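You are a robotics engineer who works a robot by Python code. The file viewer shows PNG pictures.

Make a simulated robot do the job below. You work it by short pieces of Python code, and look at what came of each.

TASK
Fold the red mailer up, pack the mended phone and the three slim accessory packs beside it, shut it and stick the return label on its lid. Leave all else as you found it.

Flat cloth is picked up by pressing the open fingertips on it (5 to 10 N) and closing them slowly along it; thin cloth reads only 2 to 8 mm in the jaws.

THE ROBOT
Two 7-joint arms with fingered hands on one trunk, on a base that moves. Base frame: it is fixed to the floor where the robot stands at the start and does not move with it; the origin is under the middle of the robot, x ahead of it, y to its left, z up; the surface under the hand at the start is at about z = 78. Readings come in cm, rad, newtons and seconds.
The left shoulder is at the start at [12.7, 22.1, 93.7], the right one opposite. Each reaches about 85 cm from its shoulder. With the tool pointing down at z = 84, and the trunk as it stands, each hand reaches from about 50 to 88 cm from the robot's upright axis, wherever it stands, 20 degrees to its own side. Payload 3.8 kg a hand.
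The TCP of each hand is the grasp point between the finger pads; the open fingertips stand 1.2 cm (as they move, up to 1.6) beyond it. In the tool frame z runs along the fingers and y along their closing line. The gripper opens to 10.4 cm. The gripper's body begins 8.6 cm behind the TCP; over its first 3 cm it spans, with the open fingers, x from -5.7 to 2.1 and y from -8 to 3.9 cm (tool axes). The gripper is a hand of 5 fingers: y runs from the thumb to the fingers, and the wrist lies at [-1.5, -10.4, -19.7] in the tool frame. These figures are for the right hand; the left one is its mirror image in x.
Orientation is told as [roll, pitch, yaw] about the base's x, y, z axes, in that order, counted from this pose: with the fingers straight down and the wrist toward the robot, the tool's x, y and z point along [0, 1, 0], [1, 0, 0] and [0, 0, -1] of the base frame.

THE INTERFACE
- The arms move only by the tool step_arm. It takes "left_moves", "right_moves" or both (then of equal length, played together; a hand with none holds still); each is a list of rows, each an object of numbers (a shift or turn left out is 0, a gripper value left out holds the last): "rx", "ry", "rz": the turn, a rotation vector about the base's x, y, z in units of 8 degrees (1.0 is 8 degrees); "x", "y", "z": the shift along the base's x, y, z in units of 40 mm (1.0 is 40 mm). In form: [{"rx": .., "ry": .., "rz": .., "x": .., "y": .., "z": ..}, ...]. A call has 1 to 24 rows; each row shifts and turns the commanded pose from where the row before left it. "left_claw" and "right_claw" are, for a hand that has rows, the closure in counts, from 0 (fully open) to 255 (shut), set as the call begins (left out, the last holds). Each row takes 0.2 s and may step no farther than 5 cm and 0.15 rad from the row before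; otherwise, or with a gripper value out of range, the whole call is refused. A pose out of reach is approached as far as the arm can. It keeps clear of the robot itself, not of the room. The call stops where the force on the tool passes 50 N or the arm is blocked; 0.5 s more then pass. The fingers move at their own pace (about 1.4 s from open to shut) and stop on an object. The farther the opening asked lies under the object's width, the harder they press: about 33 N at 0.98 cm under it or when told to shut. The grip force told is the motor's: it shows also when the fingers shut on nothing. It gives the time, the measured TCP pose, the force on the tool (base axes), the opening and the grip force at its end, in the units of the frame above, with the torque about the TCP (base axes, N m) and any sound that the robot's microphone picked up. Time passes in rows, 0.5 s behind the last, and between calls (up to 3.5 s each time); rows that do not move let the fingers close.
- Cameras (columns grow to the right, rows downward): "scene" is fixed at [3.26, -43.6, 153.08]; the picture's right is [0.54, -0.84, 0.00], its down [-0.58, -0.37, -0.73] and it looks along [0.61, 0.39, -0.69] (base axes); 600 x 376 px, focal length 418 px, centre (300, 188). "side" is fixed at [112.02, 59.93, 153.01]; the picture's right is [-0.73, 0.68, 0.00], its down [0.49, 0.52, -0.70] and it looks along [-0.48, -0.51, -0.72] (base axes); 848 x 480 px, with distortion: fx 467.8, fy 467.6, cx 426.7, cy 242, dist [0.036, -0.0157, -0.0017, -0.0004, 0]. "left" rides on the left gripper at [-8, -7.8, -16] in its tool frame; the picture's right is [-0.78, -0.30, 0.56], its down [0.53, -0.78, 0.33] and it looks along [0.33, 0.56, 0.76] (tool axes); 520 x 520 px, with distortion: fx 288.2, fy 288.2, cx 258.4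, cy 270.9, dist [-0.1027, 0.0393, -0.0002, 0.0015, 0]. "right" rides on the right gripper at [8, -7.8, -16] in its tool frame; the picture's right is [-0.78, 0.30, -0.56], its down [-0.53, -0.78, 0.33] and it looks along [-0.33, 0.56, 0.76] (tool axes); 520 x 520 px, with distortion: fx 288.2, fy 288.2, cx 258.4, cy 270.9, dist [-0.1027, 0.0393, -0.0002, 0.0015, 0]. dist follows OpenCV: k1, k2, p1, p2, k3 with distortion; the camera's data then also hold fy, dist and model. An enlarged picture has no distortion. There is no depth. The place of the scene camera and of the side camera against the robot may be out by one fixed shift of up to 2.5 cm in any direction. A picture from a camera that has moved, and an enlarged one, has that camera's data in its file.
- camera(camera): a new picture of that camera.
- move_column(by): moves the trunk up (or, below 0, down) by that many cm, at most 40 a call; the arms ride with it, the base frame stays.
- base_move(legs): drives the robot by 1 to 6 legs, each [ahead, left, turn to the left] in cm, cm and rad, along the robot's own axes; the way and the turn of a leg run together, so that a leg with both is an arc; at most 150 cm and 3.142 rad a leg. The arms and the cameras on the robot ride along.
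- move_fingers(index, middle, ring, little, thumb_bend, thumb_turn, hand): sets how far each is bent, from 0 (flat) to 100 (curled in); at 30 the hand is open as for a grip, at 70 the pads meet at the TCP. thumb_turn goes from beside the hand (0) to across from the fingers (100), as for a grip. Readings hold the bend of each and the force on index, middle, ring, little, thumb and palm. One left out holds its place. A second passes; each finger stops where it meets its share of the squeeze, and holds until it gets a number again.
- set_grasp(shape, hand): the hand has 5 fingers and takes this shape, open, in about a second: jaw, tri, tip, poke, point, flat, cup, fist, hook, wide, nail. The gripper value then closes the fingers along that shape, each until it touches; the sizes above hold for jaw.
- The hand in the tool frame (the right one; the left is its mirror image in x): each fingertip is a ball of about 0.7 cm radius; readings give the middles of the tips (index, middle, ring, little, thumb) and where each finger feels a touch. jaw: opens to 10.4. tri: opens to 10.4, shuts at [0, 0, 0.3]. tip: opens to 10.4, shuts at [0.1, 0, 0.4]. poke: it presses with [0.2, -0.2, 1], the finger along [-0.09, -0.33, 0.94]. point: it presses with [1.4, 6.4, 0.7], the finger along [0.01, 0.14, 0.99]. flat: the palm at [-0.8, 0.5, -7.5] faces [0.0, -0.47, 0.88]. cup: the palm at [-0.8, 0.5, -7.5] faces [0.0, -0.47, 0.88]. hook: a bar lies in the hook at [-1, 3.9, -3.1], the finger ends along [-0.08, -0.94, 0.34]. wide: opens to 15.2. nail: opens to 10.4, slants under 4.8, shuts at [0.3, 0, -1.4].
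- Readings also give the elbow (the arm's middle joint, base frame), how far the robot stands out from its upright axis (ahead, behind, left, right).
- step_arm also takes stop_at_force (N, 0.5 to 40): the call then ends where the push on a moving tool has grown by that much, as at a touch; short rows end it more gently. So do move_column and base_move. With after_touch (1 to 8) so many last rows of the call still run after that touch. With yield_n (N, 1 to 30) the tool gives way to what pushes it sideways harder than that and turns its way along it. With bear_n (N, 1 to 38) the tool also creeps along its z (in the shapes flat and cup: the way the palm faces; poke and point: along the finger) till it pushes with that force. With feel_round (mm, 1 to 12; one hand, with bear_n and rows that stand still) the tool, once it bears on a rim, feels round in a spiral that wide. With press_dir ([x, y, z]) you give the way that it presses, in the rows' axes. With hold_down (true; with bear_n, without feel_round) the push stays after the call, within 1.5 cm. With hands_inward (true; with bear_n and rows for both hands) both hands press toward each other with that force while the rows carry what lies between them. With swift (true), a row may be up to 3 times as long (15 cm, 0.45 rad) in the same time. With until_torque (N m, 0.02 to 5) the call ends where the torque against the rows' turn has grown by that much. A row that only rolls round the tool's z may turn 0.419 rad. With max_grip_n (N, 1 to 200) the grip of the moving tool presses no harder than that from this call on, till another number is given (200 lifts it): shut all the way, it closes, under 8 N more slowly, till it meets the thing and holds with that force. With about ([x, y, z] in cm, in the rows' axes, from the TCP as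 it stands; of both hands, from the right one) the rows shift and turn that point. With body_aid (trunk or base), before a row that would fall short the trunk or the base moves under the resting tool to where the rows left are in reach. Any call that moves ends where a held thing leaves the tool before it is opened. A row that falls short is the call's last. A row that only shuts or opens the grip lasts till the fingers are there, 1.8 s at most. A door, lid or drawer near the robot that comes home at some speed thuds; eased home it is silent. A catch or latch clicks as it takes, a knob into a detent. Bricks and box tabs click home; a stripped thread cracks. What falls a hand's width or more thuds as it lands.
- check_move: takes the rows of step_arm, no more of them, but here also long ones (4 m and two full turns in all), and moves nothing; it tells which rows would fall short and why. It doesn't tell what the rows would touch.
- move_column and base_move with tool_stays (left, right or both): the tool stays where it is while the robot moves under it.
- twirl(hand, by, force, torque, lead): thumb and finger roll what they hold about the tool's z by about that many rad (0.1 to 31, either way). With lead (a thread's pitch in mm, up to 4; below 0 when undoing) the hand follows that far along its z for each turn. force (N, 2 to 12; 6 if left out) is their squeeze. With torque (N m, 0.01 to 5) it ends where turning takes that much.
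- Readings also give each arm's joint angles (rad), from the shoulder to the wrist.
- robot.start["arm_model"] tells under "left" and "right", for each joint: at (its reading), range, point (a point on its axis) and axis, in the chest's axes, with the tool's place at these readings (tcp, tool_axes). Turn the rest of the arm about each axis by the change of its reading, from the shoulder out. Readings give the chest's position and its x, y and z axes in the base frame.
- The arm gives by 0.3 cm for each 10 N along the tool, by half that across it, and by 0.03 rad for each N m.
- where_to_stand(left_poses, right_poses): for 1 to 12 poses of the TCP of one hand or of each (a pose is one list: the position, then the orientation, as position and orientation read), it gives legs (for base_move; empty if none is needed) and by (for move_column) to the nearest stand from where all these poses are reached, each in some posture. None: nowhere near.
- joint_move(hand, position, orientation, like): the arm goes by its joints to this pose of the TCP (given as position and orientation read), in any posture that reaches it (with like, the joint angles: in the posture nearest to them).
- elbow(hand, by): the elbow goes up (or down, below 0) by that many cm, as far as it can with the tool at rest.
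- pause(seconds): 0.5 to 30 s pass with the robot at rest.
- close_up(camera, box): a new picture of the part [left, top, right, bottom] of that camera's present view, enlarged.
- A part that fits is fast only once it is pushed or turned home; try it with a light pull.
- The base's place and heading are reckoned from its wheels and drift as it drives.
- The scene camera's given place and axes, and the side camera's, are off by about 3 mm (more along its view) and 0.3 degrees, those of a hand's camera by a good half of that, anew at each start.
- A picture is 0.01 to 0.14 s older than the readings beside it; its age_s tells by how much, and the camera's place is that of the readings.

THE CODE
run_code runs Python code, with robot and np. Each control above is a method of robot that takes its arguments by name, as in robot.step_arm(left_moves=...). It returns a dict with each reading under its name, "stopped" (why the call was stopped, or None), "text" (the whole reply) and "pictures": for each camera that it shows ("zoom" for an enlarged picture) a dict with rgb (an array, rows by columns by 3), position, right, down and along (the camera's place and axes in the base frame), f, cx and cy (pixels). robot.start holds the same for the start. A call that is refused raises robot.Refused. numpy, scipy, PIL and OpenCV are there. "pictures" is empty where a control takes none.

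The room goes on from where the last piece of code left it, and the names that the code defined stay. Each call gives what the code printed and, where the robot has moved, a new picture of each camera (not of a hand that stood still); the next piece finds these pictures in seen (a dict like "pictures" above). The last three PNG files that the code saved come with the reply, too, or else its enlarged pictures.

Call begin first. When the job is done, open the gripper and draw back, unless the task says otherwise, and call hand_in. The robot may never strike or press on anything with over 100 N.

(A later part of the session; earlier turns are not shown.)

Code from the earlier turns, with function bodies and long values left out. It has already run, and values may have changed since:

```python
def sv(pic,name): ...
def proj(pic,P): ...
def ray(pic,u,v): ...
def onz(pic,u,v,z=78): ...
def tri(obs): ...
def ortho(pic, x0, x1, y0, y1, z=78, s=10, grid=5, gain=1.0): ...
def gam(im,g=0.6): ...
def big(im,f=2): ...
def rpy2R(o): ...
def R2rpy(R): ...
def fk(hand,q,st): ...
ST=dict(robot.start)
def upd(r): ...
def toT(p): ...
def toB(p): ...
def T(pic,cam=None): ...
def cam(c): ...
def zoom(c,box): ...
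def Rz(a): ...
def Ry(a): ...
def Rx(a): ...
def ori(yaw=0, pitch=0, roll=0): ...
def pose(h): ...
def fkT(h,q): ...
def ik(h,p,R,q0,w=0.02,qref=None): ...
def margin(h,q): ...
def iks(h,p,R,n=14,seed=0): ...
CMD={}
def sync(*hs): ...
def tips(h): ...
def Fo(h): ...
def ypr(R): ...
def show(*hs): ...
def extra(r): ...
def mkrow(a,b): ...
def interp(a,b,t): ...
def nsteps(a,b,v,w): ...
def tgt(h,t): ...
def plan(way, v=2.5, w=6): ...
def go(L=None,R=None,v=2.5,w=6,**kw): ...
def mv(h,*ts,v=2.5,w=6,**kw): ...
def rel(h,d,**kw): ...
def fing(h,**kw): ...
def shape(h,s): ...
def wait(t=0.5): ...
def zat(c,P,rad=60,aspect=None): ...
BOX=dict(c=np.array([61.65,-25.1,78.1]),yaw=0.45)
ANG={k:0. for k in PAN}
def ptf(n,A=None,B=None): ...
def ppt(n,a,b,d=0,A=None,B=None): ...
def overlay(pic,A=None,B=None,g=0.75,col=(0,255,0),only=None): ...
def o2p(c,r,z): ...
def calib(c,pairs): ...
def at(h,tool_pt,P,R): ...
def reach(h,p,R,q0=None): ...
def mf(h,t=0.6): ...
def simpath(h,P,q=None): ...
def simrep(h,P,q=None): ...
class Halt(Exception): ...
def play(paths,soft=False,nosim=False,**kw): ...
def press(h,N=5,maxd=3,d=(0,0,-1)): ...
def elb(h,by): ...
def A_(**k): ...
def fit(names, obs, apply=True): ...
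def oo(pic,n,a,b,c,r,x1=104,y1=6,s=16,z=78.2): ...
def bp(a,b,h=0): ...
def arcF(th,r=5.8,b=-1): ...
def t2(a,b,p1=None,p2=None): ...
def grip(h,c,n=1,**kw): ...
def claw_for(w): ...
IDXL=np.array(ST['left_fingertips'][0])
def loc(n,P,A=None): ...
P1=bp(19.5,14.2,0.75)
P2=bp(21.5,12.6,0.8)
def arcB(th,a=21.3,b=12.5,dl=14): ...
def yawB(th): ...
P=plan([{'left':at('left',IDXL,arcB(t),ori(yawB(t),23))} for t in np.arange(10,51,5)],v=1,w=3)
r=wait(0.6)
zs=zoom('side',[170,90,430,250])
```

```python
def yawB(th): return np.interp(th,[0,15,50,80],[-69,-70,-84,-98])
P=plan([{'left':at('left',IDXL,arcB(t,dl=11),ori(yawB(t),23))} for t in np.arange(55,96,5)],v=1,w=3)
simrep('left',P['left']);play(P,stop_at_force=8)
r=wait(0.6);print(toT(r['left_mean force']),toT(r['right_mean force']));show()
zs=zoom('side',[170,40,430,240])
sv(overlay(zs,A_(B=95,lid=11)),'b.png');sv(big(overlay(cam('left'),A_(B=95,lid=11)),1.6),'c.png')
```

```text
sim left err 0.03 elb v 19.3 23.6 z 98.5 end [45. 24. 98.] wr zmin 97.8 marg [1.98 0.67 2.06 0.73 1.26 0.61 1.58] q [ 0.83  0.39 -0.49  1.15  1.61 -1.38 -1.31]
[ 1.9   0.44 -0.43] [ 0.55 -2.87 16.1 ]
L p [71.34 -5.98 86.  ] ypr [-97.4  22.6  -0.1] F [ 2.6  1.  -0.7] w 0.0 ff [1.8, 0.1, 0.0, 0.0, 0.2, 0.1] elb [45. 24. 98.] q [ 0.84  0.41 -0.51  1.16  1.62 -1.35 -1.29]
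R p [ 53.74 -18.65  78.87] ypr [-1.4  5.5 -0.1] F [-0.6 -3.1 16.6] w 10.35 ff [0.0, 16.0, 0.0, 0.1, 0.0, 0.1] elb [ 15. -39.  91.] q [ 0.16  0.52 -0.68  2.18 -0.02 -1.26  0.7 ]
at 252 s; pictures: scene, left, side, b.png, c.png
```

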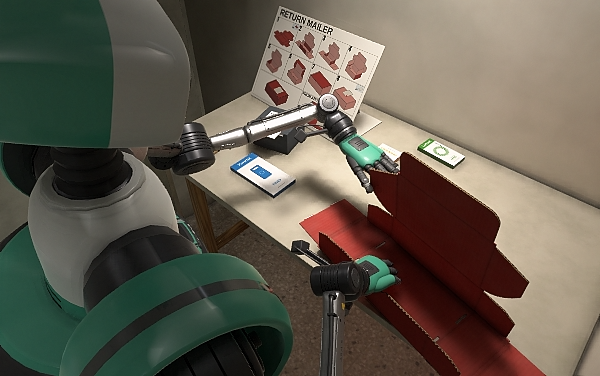

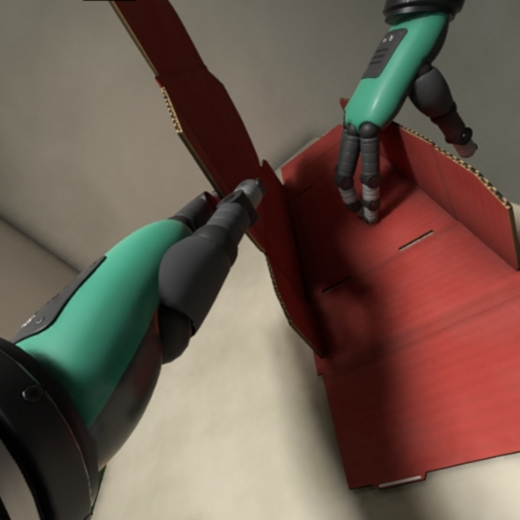

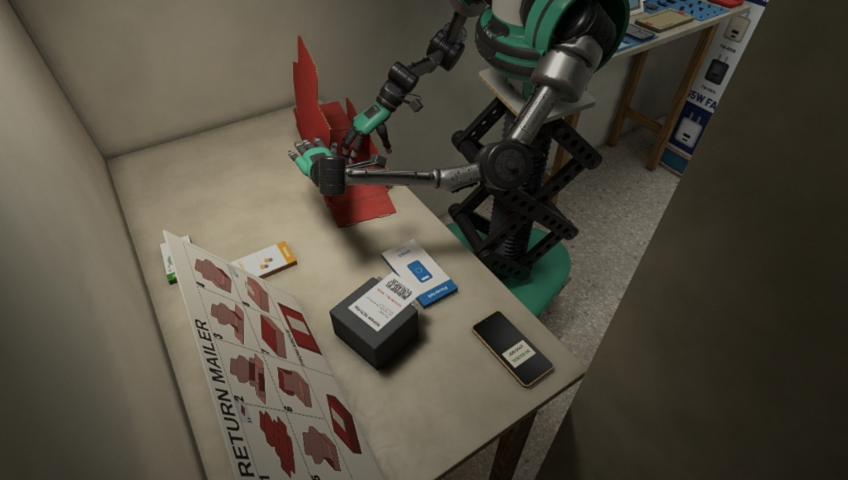

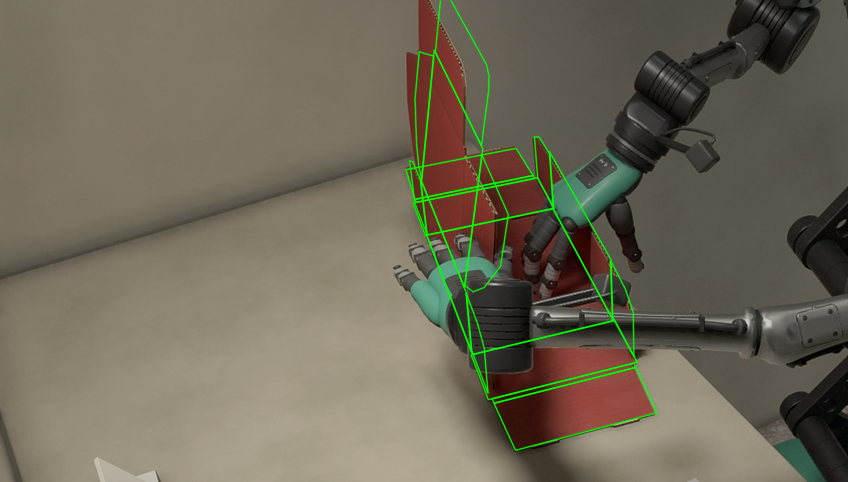

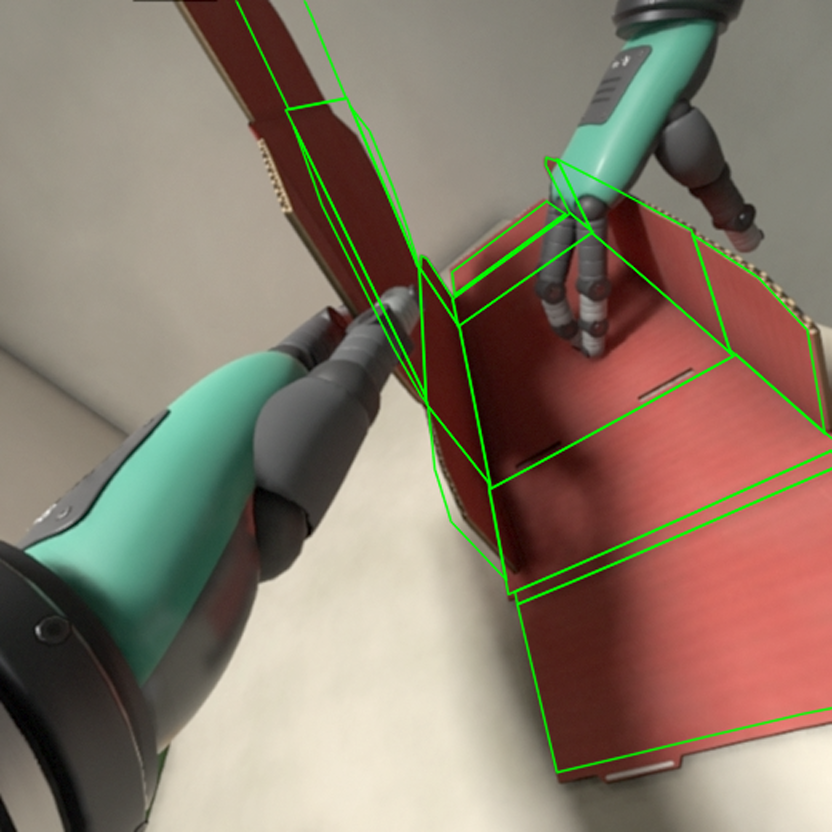

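```python
Rb=ori(-99,23)
P=plan([{'left':at('left',IDXL,arcB(t,dl=8.5),Rb)} for t in np.arange(99,124,4)],v=1,w=3)
simrep('left',P['left']);play(P,stop_at_force=6)
r=wait(0.6);print(toT(r['left_mean force']),toT(r['right_mean force']));show()
p1=cam('left')
mv('left',*[at('left',IDXL,arcB(t,dl=d),Rb) for t,d in((115,6),(105,3),(95,1),(89,0),(84,0))],v=1)
wait(1)
p2=cam('left');zs=zoom('side',[170,20,430,240])
sv(big(overlay(p1,A_(B=123,lid=8.5)),1.6),'a.png')
sv(overlay(zs,A_(B=89,lid=0)),'b.png');sv(big(overlay(p2,A_(B=89,lid=0)),1.6),'c.png');show()
```

```text
sim left err 0.03 elb v 24.1 27.6 z 95.9 end [41. 28. 96.] wr zmin 98.0 marg [1.79 0.81 2.05 1.09 1.23 0.63 1.69] q [ 0.64  0.51 -0.49  1.43  1.64 -1.31 -1.25]
[1.84 0.46 0.09] [-0.59 -2.14 16.1 ]
L p [65.48 -4.92 84.06] ypr [-98.6  23.1   0.1] F [1.5 0.5 0.5] w 9.61 ff [2.7, 0.0, 0.1, 0.0, 1.1, 0.0] elb [41. 27. 96.] q [ 0.63  0.5  -0.48  1.43  1.63 -1.31 -1.24]
R p [ 53.57 -18.77  78.87] ypr [-1.4  5.4 -0.1] F [-0.8 -2.  16. ] w 10.32 ff [0.0, 15.9, 0.0, 0.1, 0.1, 0.0] elb [ 15. -39.  91.] q [ 0.16  0.52 -0.68  2.18 -0.02 -1.26  0.7 ]
L p [75.13 -6.75 85.77] ypr [-99.   22.9   0.2] F [-0.5  0.2 -0.8] w 9.61 ff [0.1, 0.1, 0.0, 0.1, 0.0, 0.1] elb [ 48.  20. 102.] q [ 1.02  0.29 -0.52  0.81  1.61 -1.41 -1.46]
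R p [ 53.56 -18.59  78.8 ] ypr [-1.4  5.4 -0.1] F [-2.4 -2.1 16.4] w 10.38 ff [0.0, 16.2, 0.1, 0.0, 0.0, 0.0] elb [ 15. -39.  91.] q [ 0.16  0.52 -0.68  2.18 -0.02 -1.26  0.7 ]
at 261 s; pictures: scene, left, side, a.png, b.png, c.png
```

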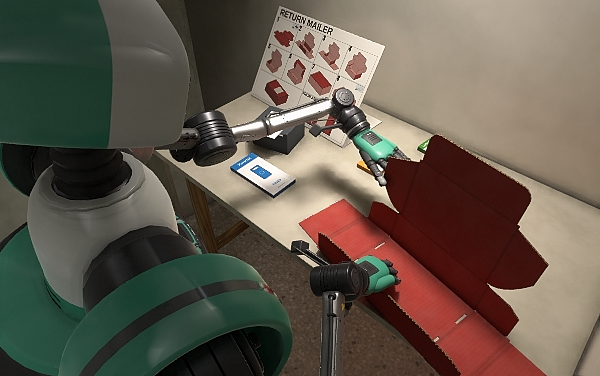

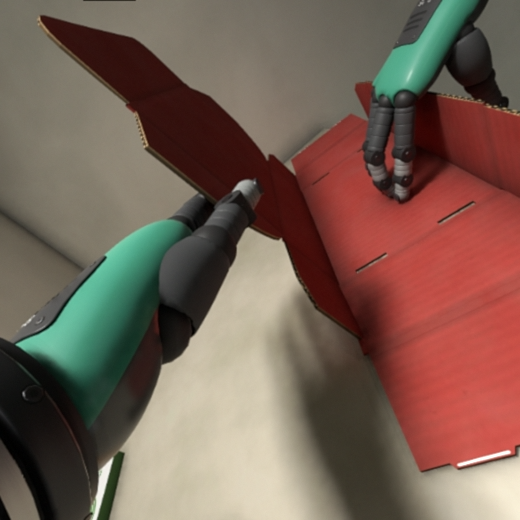

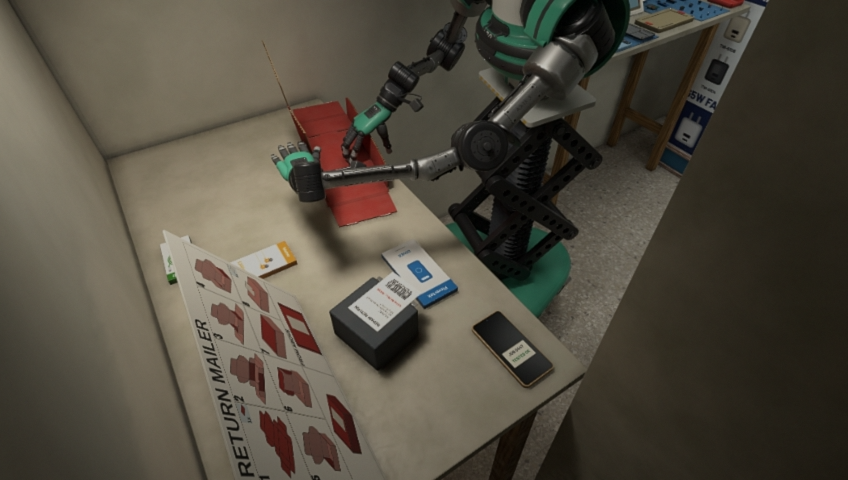

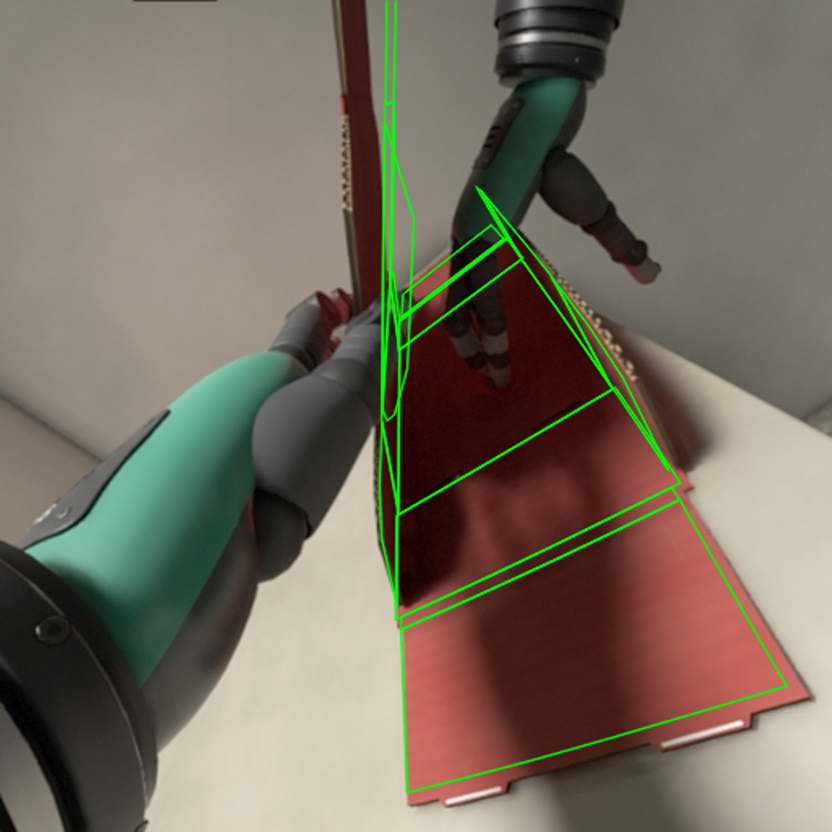

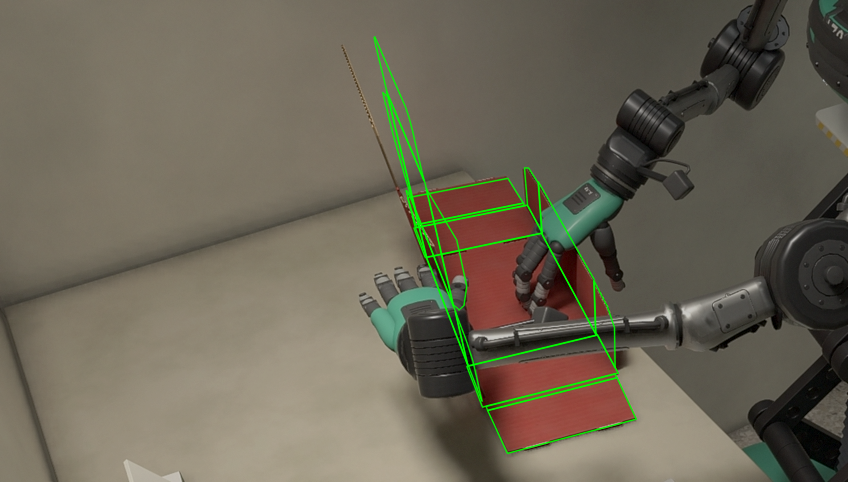

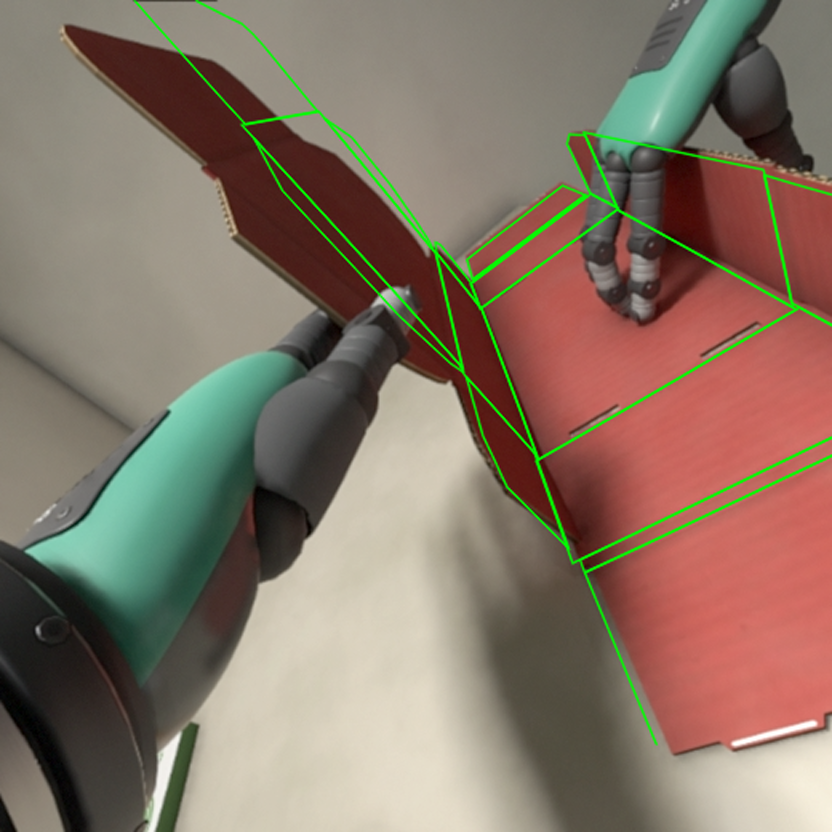

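```python
ANG.update(B=85,lid=0,dL=0,F=88)
k=1/1.6
fit(['u','v','yaw','B','lid','F'],[(zs,'IR',-7.25,-28.05,506,177),(zs,'IL',-7.25,28.05,636,420),(zs,'IL',7.25,28.05,508,454),(zs,'tuck',37.8,-8.8,343,45),(p2,'lid',30.85,11.05,203*k,170*k),(p2,'tuck',37.3,10,64*k,30*k),(p2,'B',15.5,11.75,454*k,382*k),(p2,'IL',7.25,28.05,674*k,753*k),(p2,'F',-15.55,11.85,765*k,167*k),(p2,'eBR',15.0,-16.7,438*k,246*k)])
print(loc('lid',tips('left')))
sv(overlay(zs),'b.png');sv(big(overlay(p2),1.6),'c.png');sv(overlay(zoom('scene',[280,110,590,376])),'a.png')
```

```text
{'u': 60.27, 'v': -24.24, 'yaw': -10.78, 'B': 86.15, 'lid': -4.64, 'F': 87.64} res [0.28 0.18 0.08 0.16 0.17 0.3  0.32 0.34 0.12 0.66]
[[21.68 12.05 -1.09]
 [21.69 11.04 -3.53]
 [22.47 11.94 -5.54]
 [22.57 14.66 -7.55]
 [21.88 16.41  1.97]]
at 261 s; pictures: b.png, c.png, a.png
```

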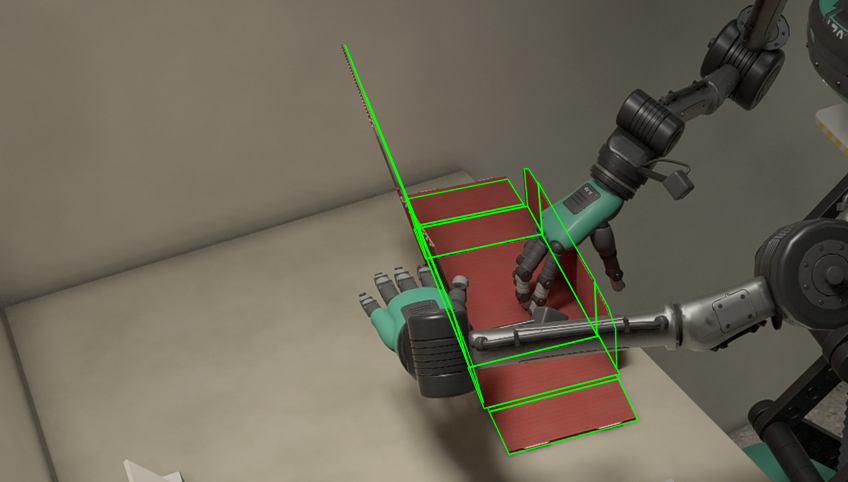

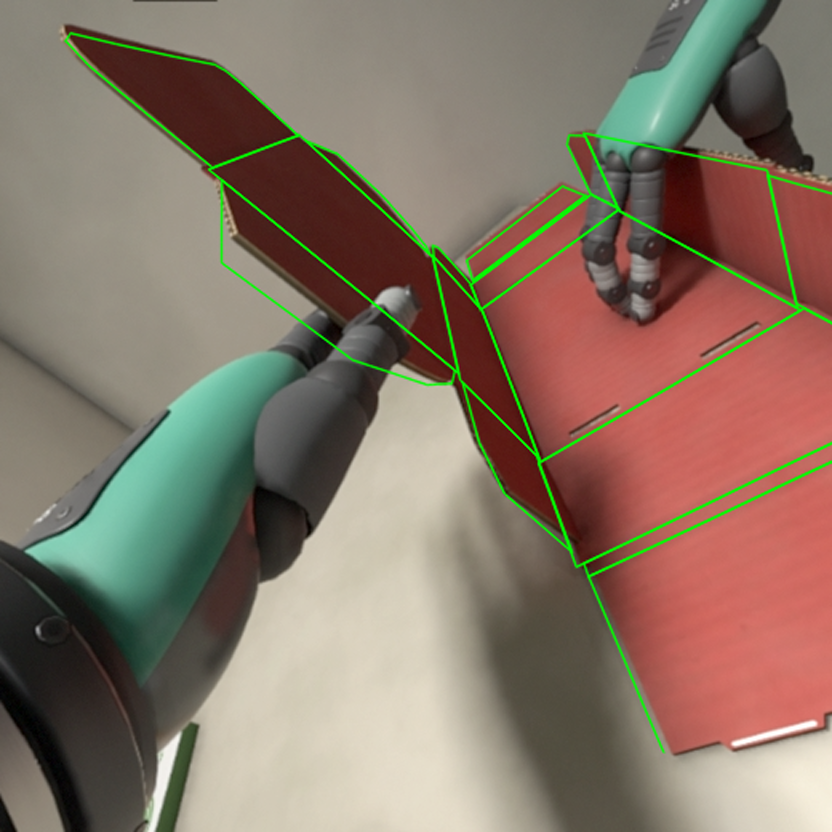

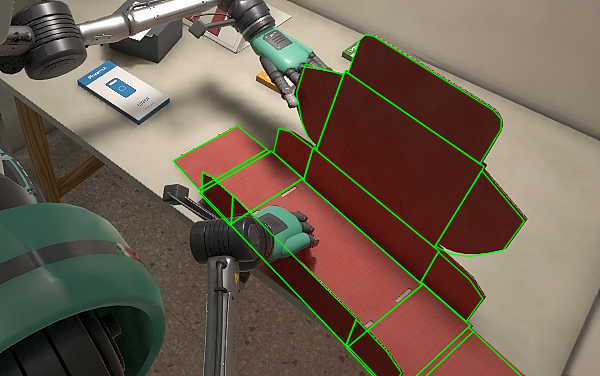

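```python
mv('left',*[at('left',IDXL,arcB(t,dl=d),Rb) for t,d in((95,1),(105,4),(115,7),(121,8.5),(126,8.5))],v=1)
wait(0.5)
mv('left',*[at('left',IDXL,arcB(t,dl=d),Rb) for t,d in((115,6),(105,3),(95,0),(88,-3))],v=1)
mv('left',at('left',IDXL,arcB(88,b=21,dl=-3)+[0,0,1],Rb),v=1)
wait(1)
p2=cam('left');zs=zoom('side',[170,20,430,240]);zc=zoom('scene',[280,110,590,376])
sv(overlay(zc),'a.png')
sv(overlay(zs),'b.png');sv(big(overlay(p2),1.6),'c.png');show()
```

```text
L p [76.07  2.   86.73] ypr [-99.   22.7   0.2] F [0.8 0.2 0.5] w 9.61 ff [0.0, 0.1, 0.0, 0.0, 0.0, 0.0] elb [ 48.  24. 102.] q [ 1.01  0.42 -0.46  0.79  1.65 -1.54 -1.53]
R p [ 53.54 -18.57  78.81] ypr [-1.4  5.6 -0.1] F [-1.6 -1.9 17.1] w 10.38 ff [0.0, 16.5, 0.0, 0.0, 0.0, 0.1] elb [ 15. -39.  91.] q [ 0.16  0.52 -0.68  2.18 -0.02 -1.26  0.7 ]
at 270 s; pictures: scene, left, side, a.png, b.png, c.png
```

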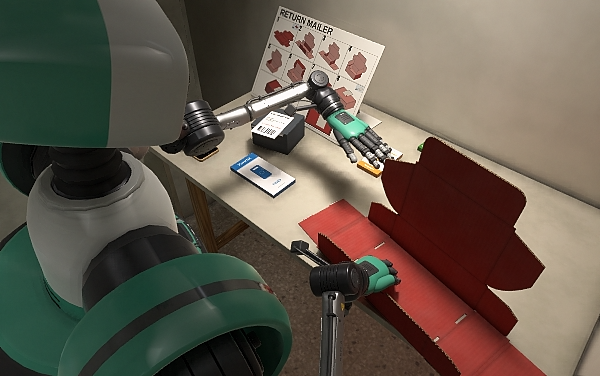

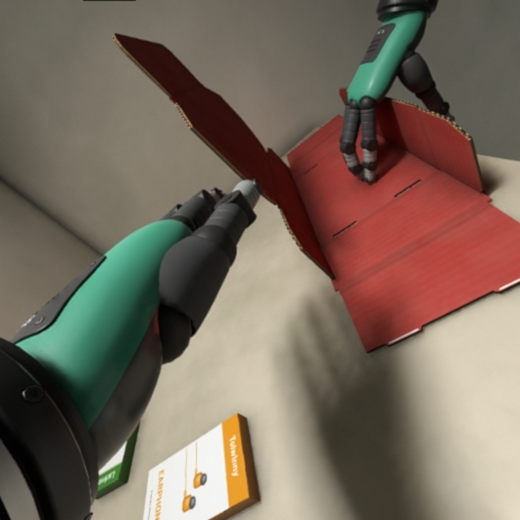

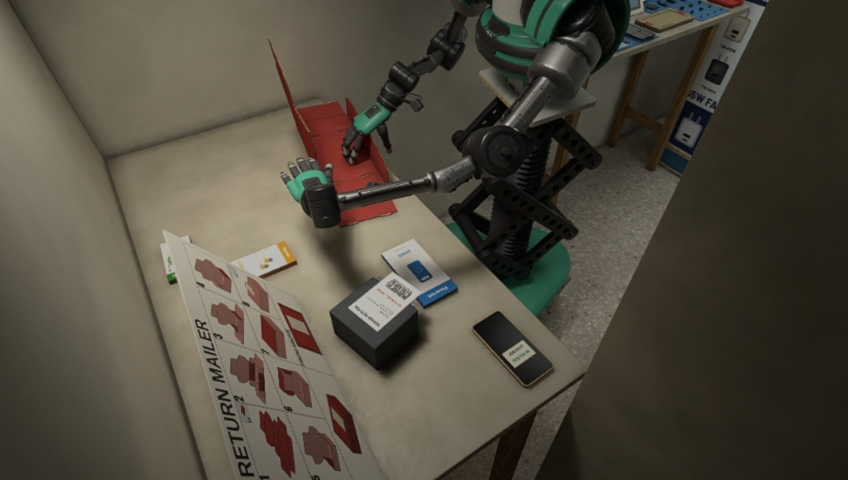

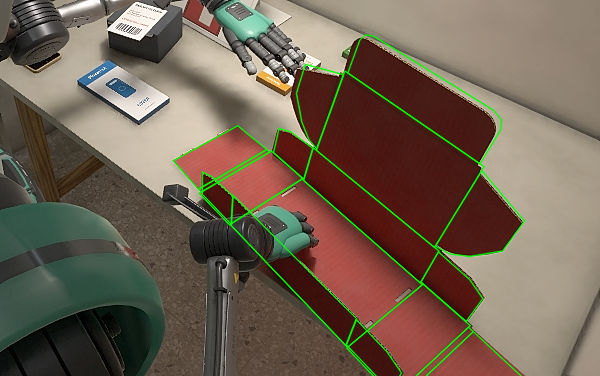

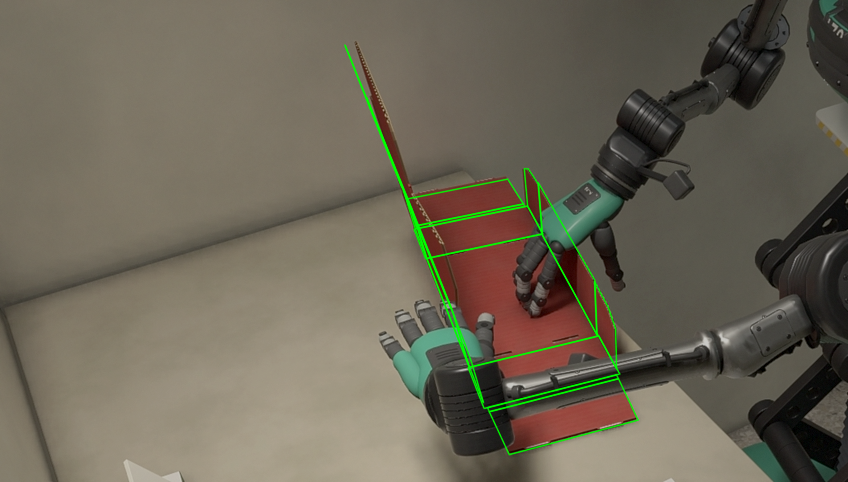

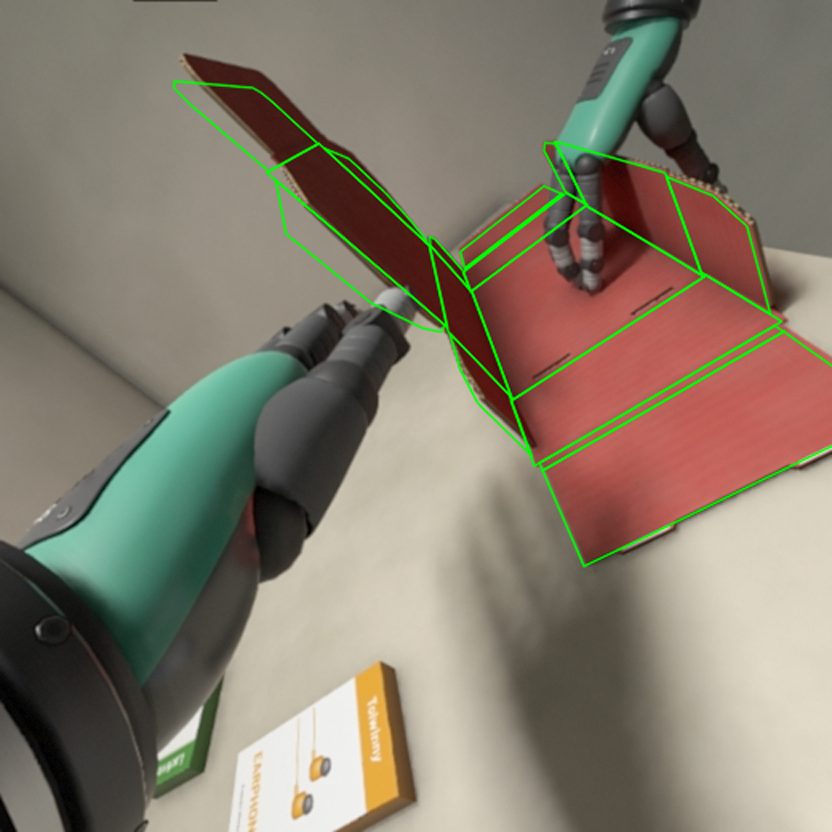

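```python
ANG.update(B=88.5,lid=-3.5,dL=9,F=88)
mv('left',at('left',IDXL,[72,6,96],ori(-88,20)));show('left')
y=BOX['yaw']
mv('right',CMD['right'][0]+[0,0,2],CMD['right'][0]+[0,0,9],v=1.5)
grip('right',claw_for(5))
mv('right',(bp(-7.9,-4,10.2),ori(y,0)),bp(-7.9,-4,4.2),v=1.5,stop_at_force=6);show('right')
grip('right',255,max_grip_n=16);wait(.5);show('right')
zs=zoom('side',[170,20,430,240]);sv(overlay(zs),'a.png')
```

```text
L p [73.15 14.11 90.73] ypr [-88.2  19.9   0.5] F [-0.8  0.1 -0.3] w 9.61 ff [0.0, 0.1, 0.0, 0.0, 0.0, 0.0] elb [ 42.  34. 101.] q [ 0.73  0.77 -0.29  1.25  1.76 -1.5  -1.3 ]
R p [ 51.93 -26.7   82.33] ypr [-10.6  -0.   -0.3] F [-0.4 -0.1  0. ] w 4.99 ff [0.1, 0.0, 0.0, 0.0, 0.0, 0.0] elb [ 13. -42.  92.] q [ 0.1   0.61 -0.43  2.3   0.17 -1.44  0.68]
R p [ 51.94 -26.68  82.35] ypr [-10.6  -0.   -0.3] F [-0.2  0.5  0. ] w 0.0 ff [11.2, 2.3, 2.2, 1.5, 17.4, 0.0] elb [ 13. -42.  92.] q [ 0.1   0.61 -0.43  2.3   0.17 -1.44  0.68]
at 284 s; pictures: scene, right, left, side, a.png
```

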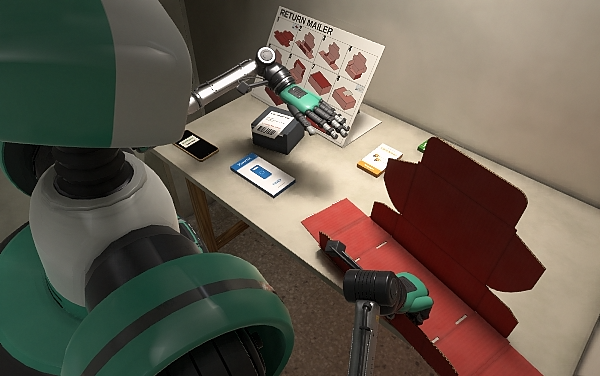

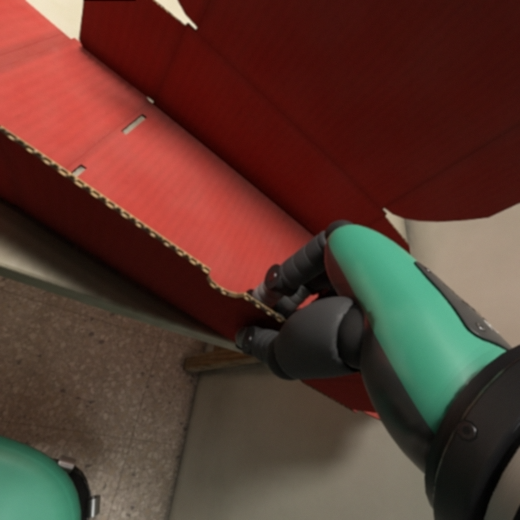

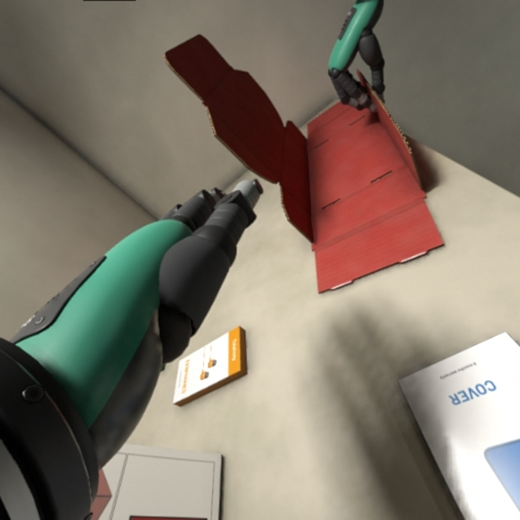

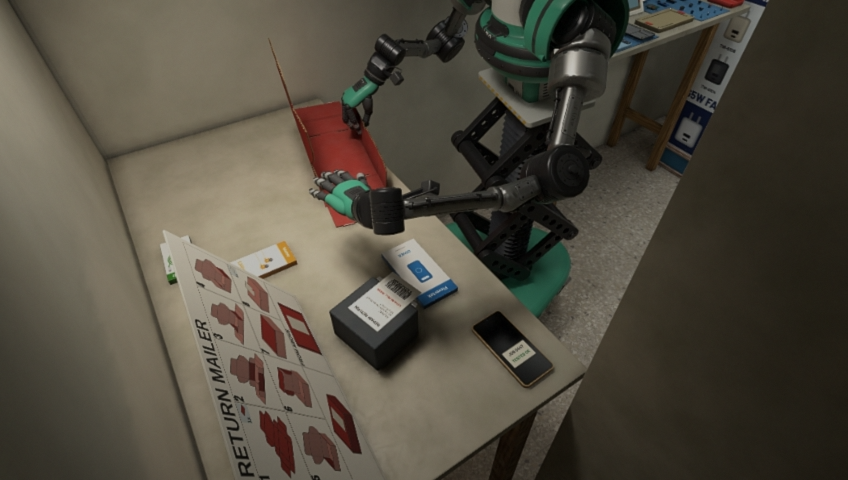

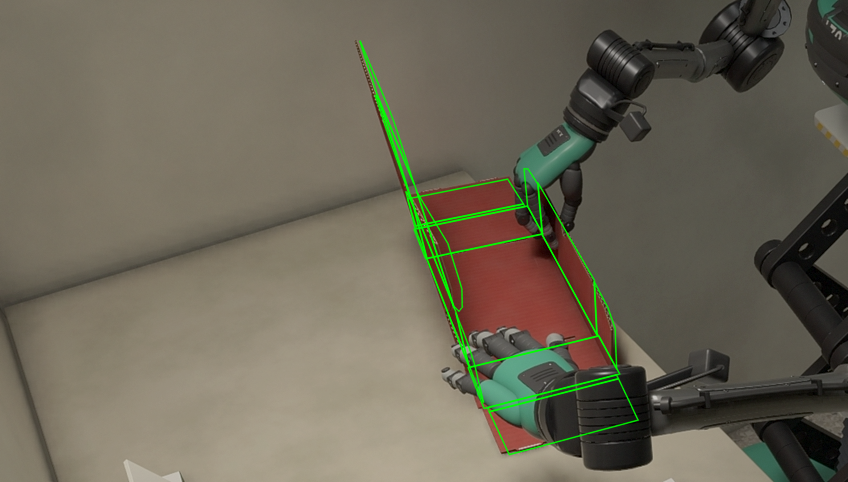

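```python
def carry(h,c,yaw,lift=0.5,v=0.8,w=2):
    # move the held box (pinched) so that its centre comes to c, yaw
    p,R=CMD[h];dR=Rz(yaw-BOX['yaw']);c=np.array([c[0],c[1],BOX['c'][2]])
    p2=c+dR@(p-BOX['c']);up=np.array([0,0,lift])
    mv(h,p+up,v=0.4);mv(h,(p2+up,dR@R),v=v,w=w);mv(h,p2,v=0.4)
    BOX['c']=c;BOX['yaw']=yaw
carry('right',[63.5,-19.5],10)
press('right',7,maxd=1)
fing('left',middle=100,ring=100,little=100);wait(1);print(ST['left_fingertips'],ST['left_bend'])
zs=zoom('side',[170,20,430,240]);zc=zoom('scene',[270,100,590,376]);pl=cam('left')
sv(overlay(zs),'a.png');sv(big(overlay(zc),1.5),'b.png');sv(big(overlay(pl),1.6),'c.png');show()
```

```text
press right 6.4 first touch [ 56.45 -24.77  82.29] now [ 56.5  -24.8   82.32]
[[-1.11, 9.61, -2.49], [1.02, -1.96, -3.85], [2.34, -2.42, -4.08], [3.71, -1.08, -1.97], [-4.06, 5.69, -4.71]] [0.0, 90.0, 89.0, 77.0, 33.0, 12.0]
L p [73.15 14.11 90.72] ypr [-88.4  19.8   0.4] F [ 0.2 -0.3  0. ] w 3.88 ff [0.0, 0.1, 0.1, 0.1, 0.0, 0.1] elb [ 42.  34. 101.] q [ 0.73  0.77 -0.28  1.26  1.77 -1.5  -1.29]
R p [ 56.51 -24.81  82.32] ypr [10.1 -0.  -0.3] F [-1.7  1.1  4.9] w 0.0 ff [12.8, 1.2, 2.7, 0.0, 17.3, 0.0] elb [ 18. -42.  93.] q [ 0.29  0.61 -0.48  2.12  0.45 -1.29  0.33]
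at 295 s; pictures: scene, right, left, side, a.png, b.png, c.png
```

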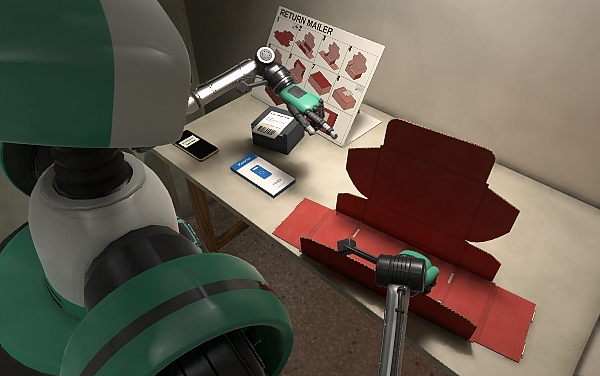

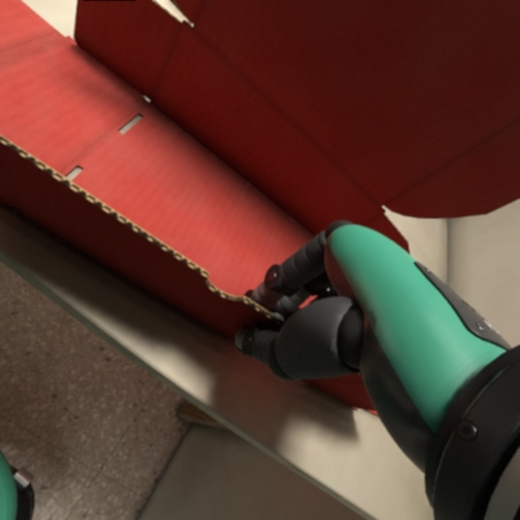

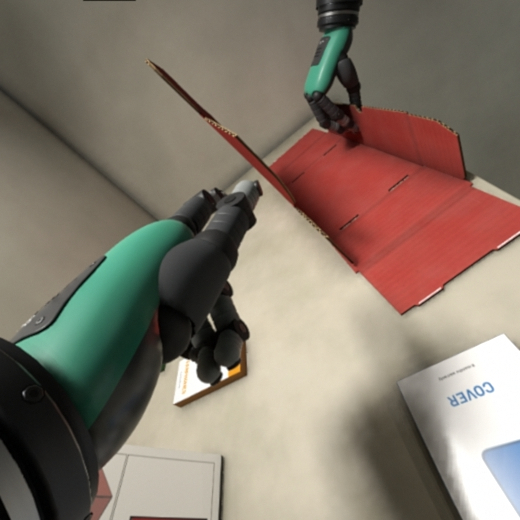

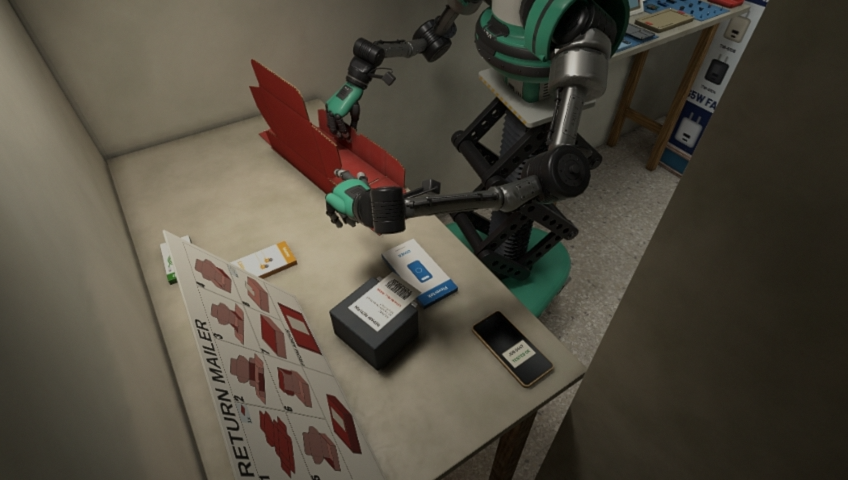

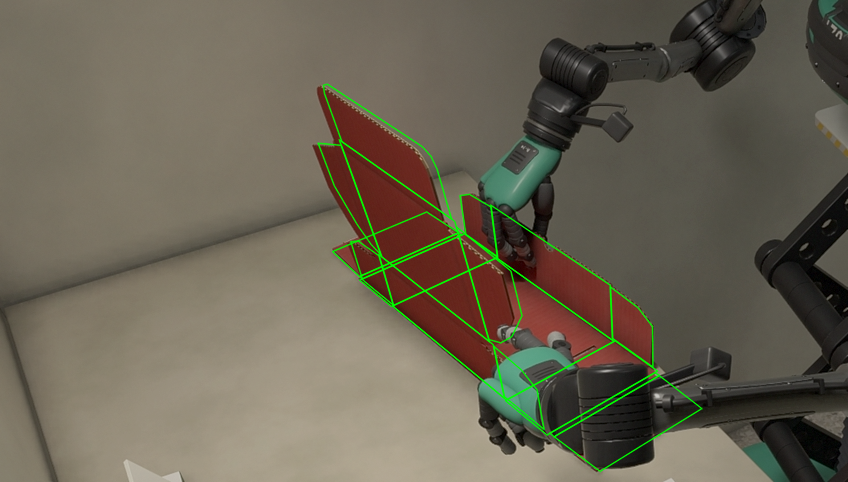

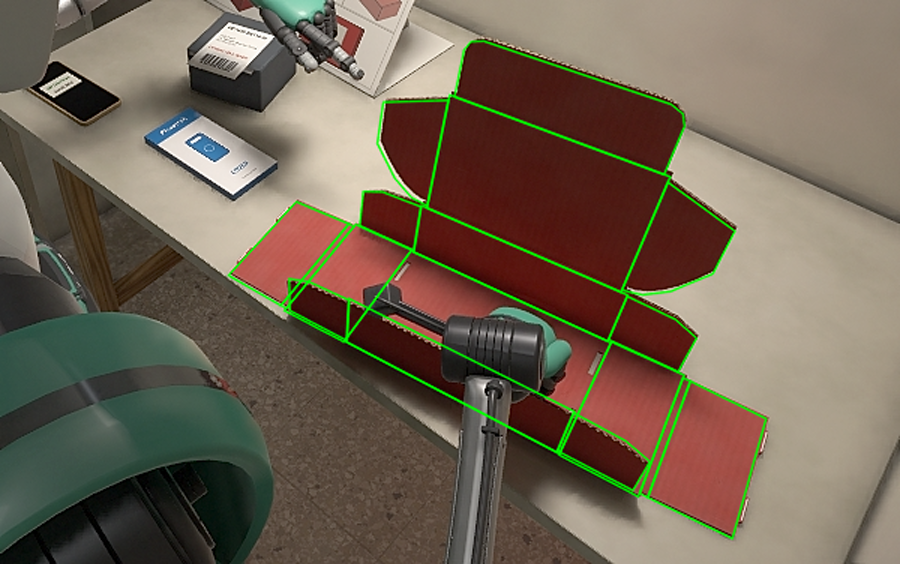

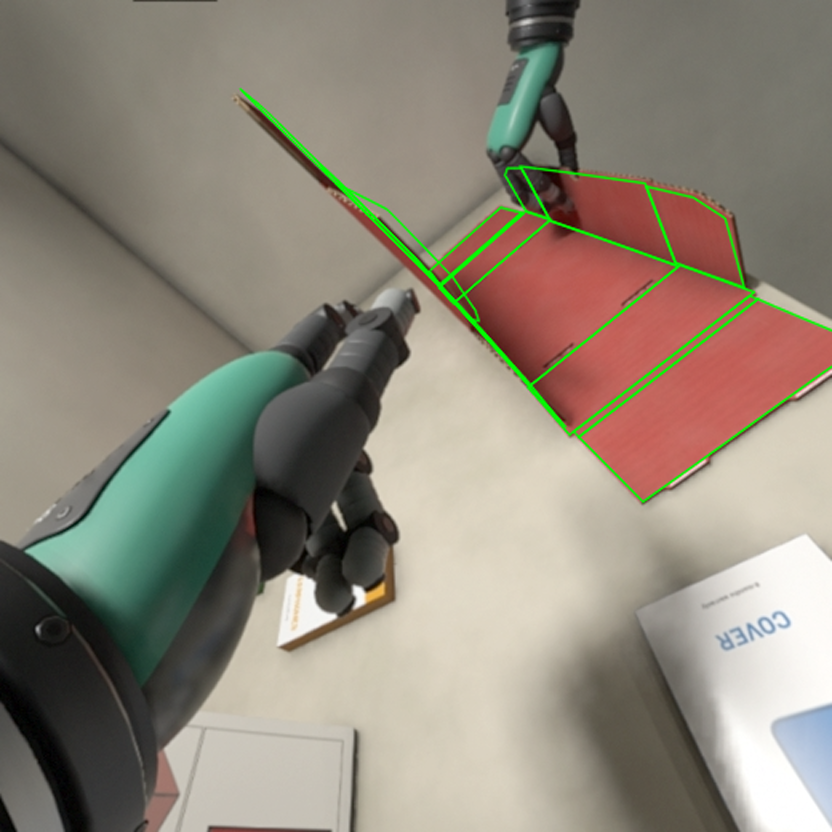

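```python
print(ST['left_fingertips'])
IDXL=np.array(ST['left_fingertips'][0])
y=BOX['yaw'];Re=ori(y-90,5)
def earpt(n,phi,r=4.7,hh=3.3):
    s=1 if n[2]=='L' else -1;f=-1 if n[1]=='F' else 1
    return ppt(n,f*(7.8+hh),s*(11.8+r),-0.85,A_(**{n:phi}))
P=plan([{'left':at('left',IDXL,bp(-10.5,24,12),Re)},{'left':at('left',IDXL,bp(-10.5,18,5),Re)},{'left':at('left',IDXL,earpt('eFL',-12),Re)}],v=2)
simrep('left',P['left']);play(P)
mv('left',*[at('left',IDXL,earpt('eFL',t),Re) for t in np.arange(0,129,8)],v=1,stop_at_force=7)
r=wait(0.6);print(toT(r['left_mean force']),toT(r['right_mean force']))
p1=cam('left')
mv('left',*[at('left',IDXL,earpt('eFL',t),Re) for t in (110,95,80)],at('left',IDXL,bp(-3,19,5),Re),v=1)
p2=cam('left');pr=cam('right')
sv(big(overlay(p1,A_(eFL=127)),1.6),'a.png');sv(big(overlay(p2,A_(eFL=92)),1.6),'b.png');sv(big(overlay(zoom('scene',[270,170,450,310]),A_(eFL=92)),1.5),'c.png');show()
```

```text
[[-1.11, 9.61, -2.49], [1.02, -1.96, -3.85], [2.34, -2.42, -4.08], [3.71, -1.08, -1.97], [-4.06, 5.69, -4.71]]
sim left err 0.0 elb v 35.8 44.3 z 98.5 end [27. 40. 99.] wr zmin 96.8 marg [0.62 1.22 2.21 0.11 1.08 0.54 1.77] q [-0.06  0.92 -0.33  2.19  1.18 -0.96 -0.65]
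[ 0.43  1.63 -0.08] [ 0.3  -1.26  5.09]
L p [56.7   7.91 79.76] ypr [-80.4   4.6   0.3] F [-0.2 -0.4 -0.2] w 3.85 ff [0.0, 0.0, 0.1, 0.0, 0.0, 0.0] elb [30. 40. 99.] q [ 0.07  0.92 -0.25  2.03  1.36 -1.07 -0.81]
R p [ 56.61 -24.95  82.38] ypr [10.   0.1 -0.2] F [ 0.2 -1.   4.8] w 0.0 ff [15.5, 1.3, 1.4, 0.0, 17.4, 0.1] elb [ 18. -42.  94.] q [ 0.29  0.61 -0.48  2.12  0.45 -1.29  0.34]
at 308 s; pictures: scene, left, side, a.png, b.png, c.png
```

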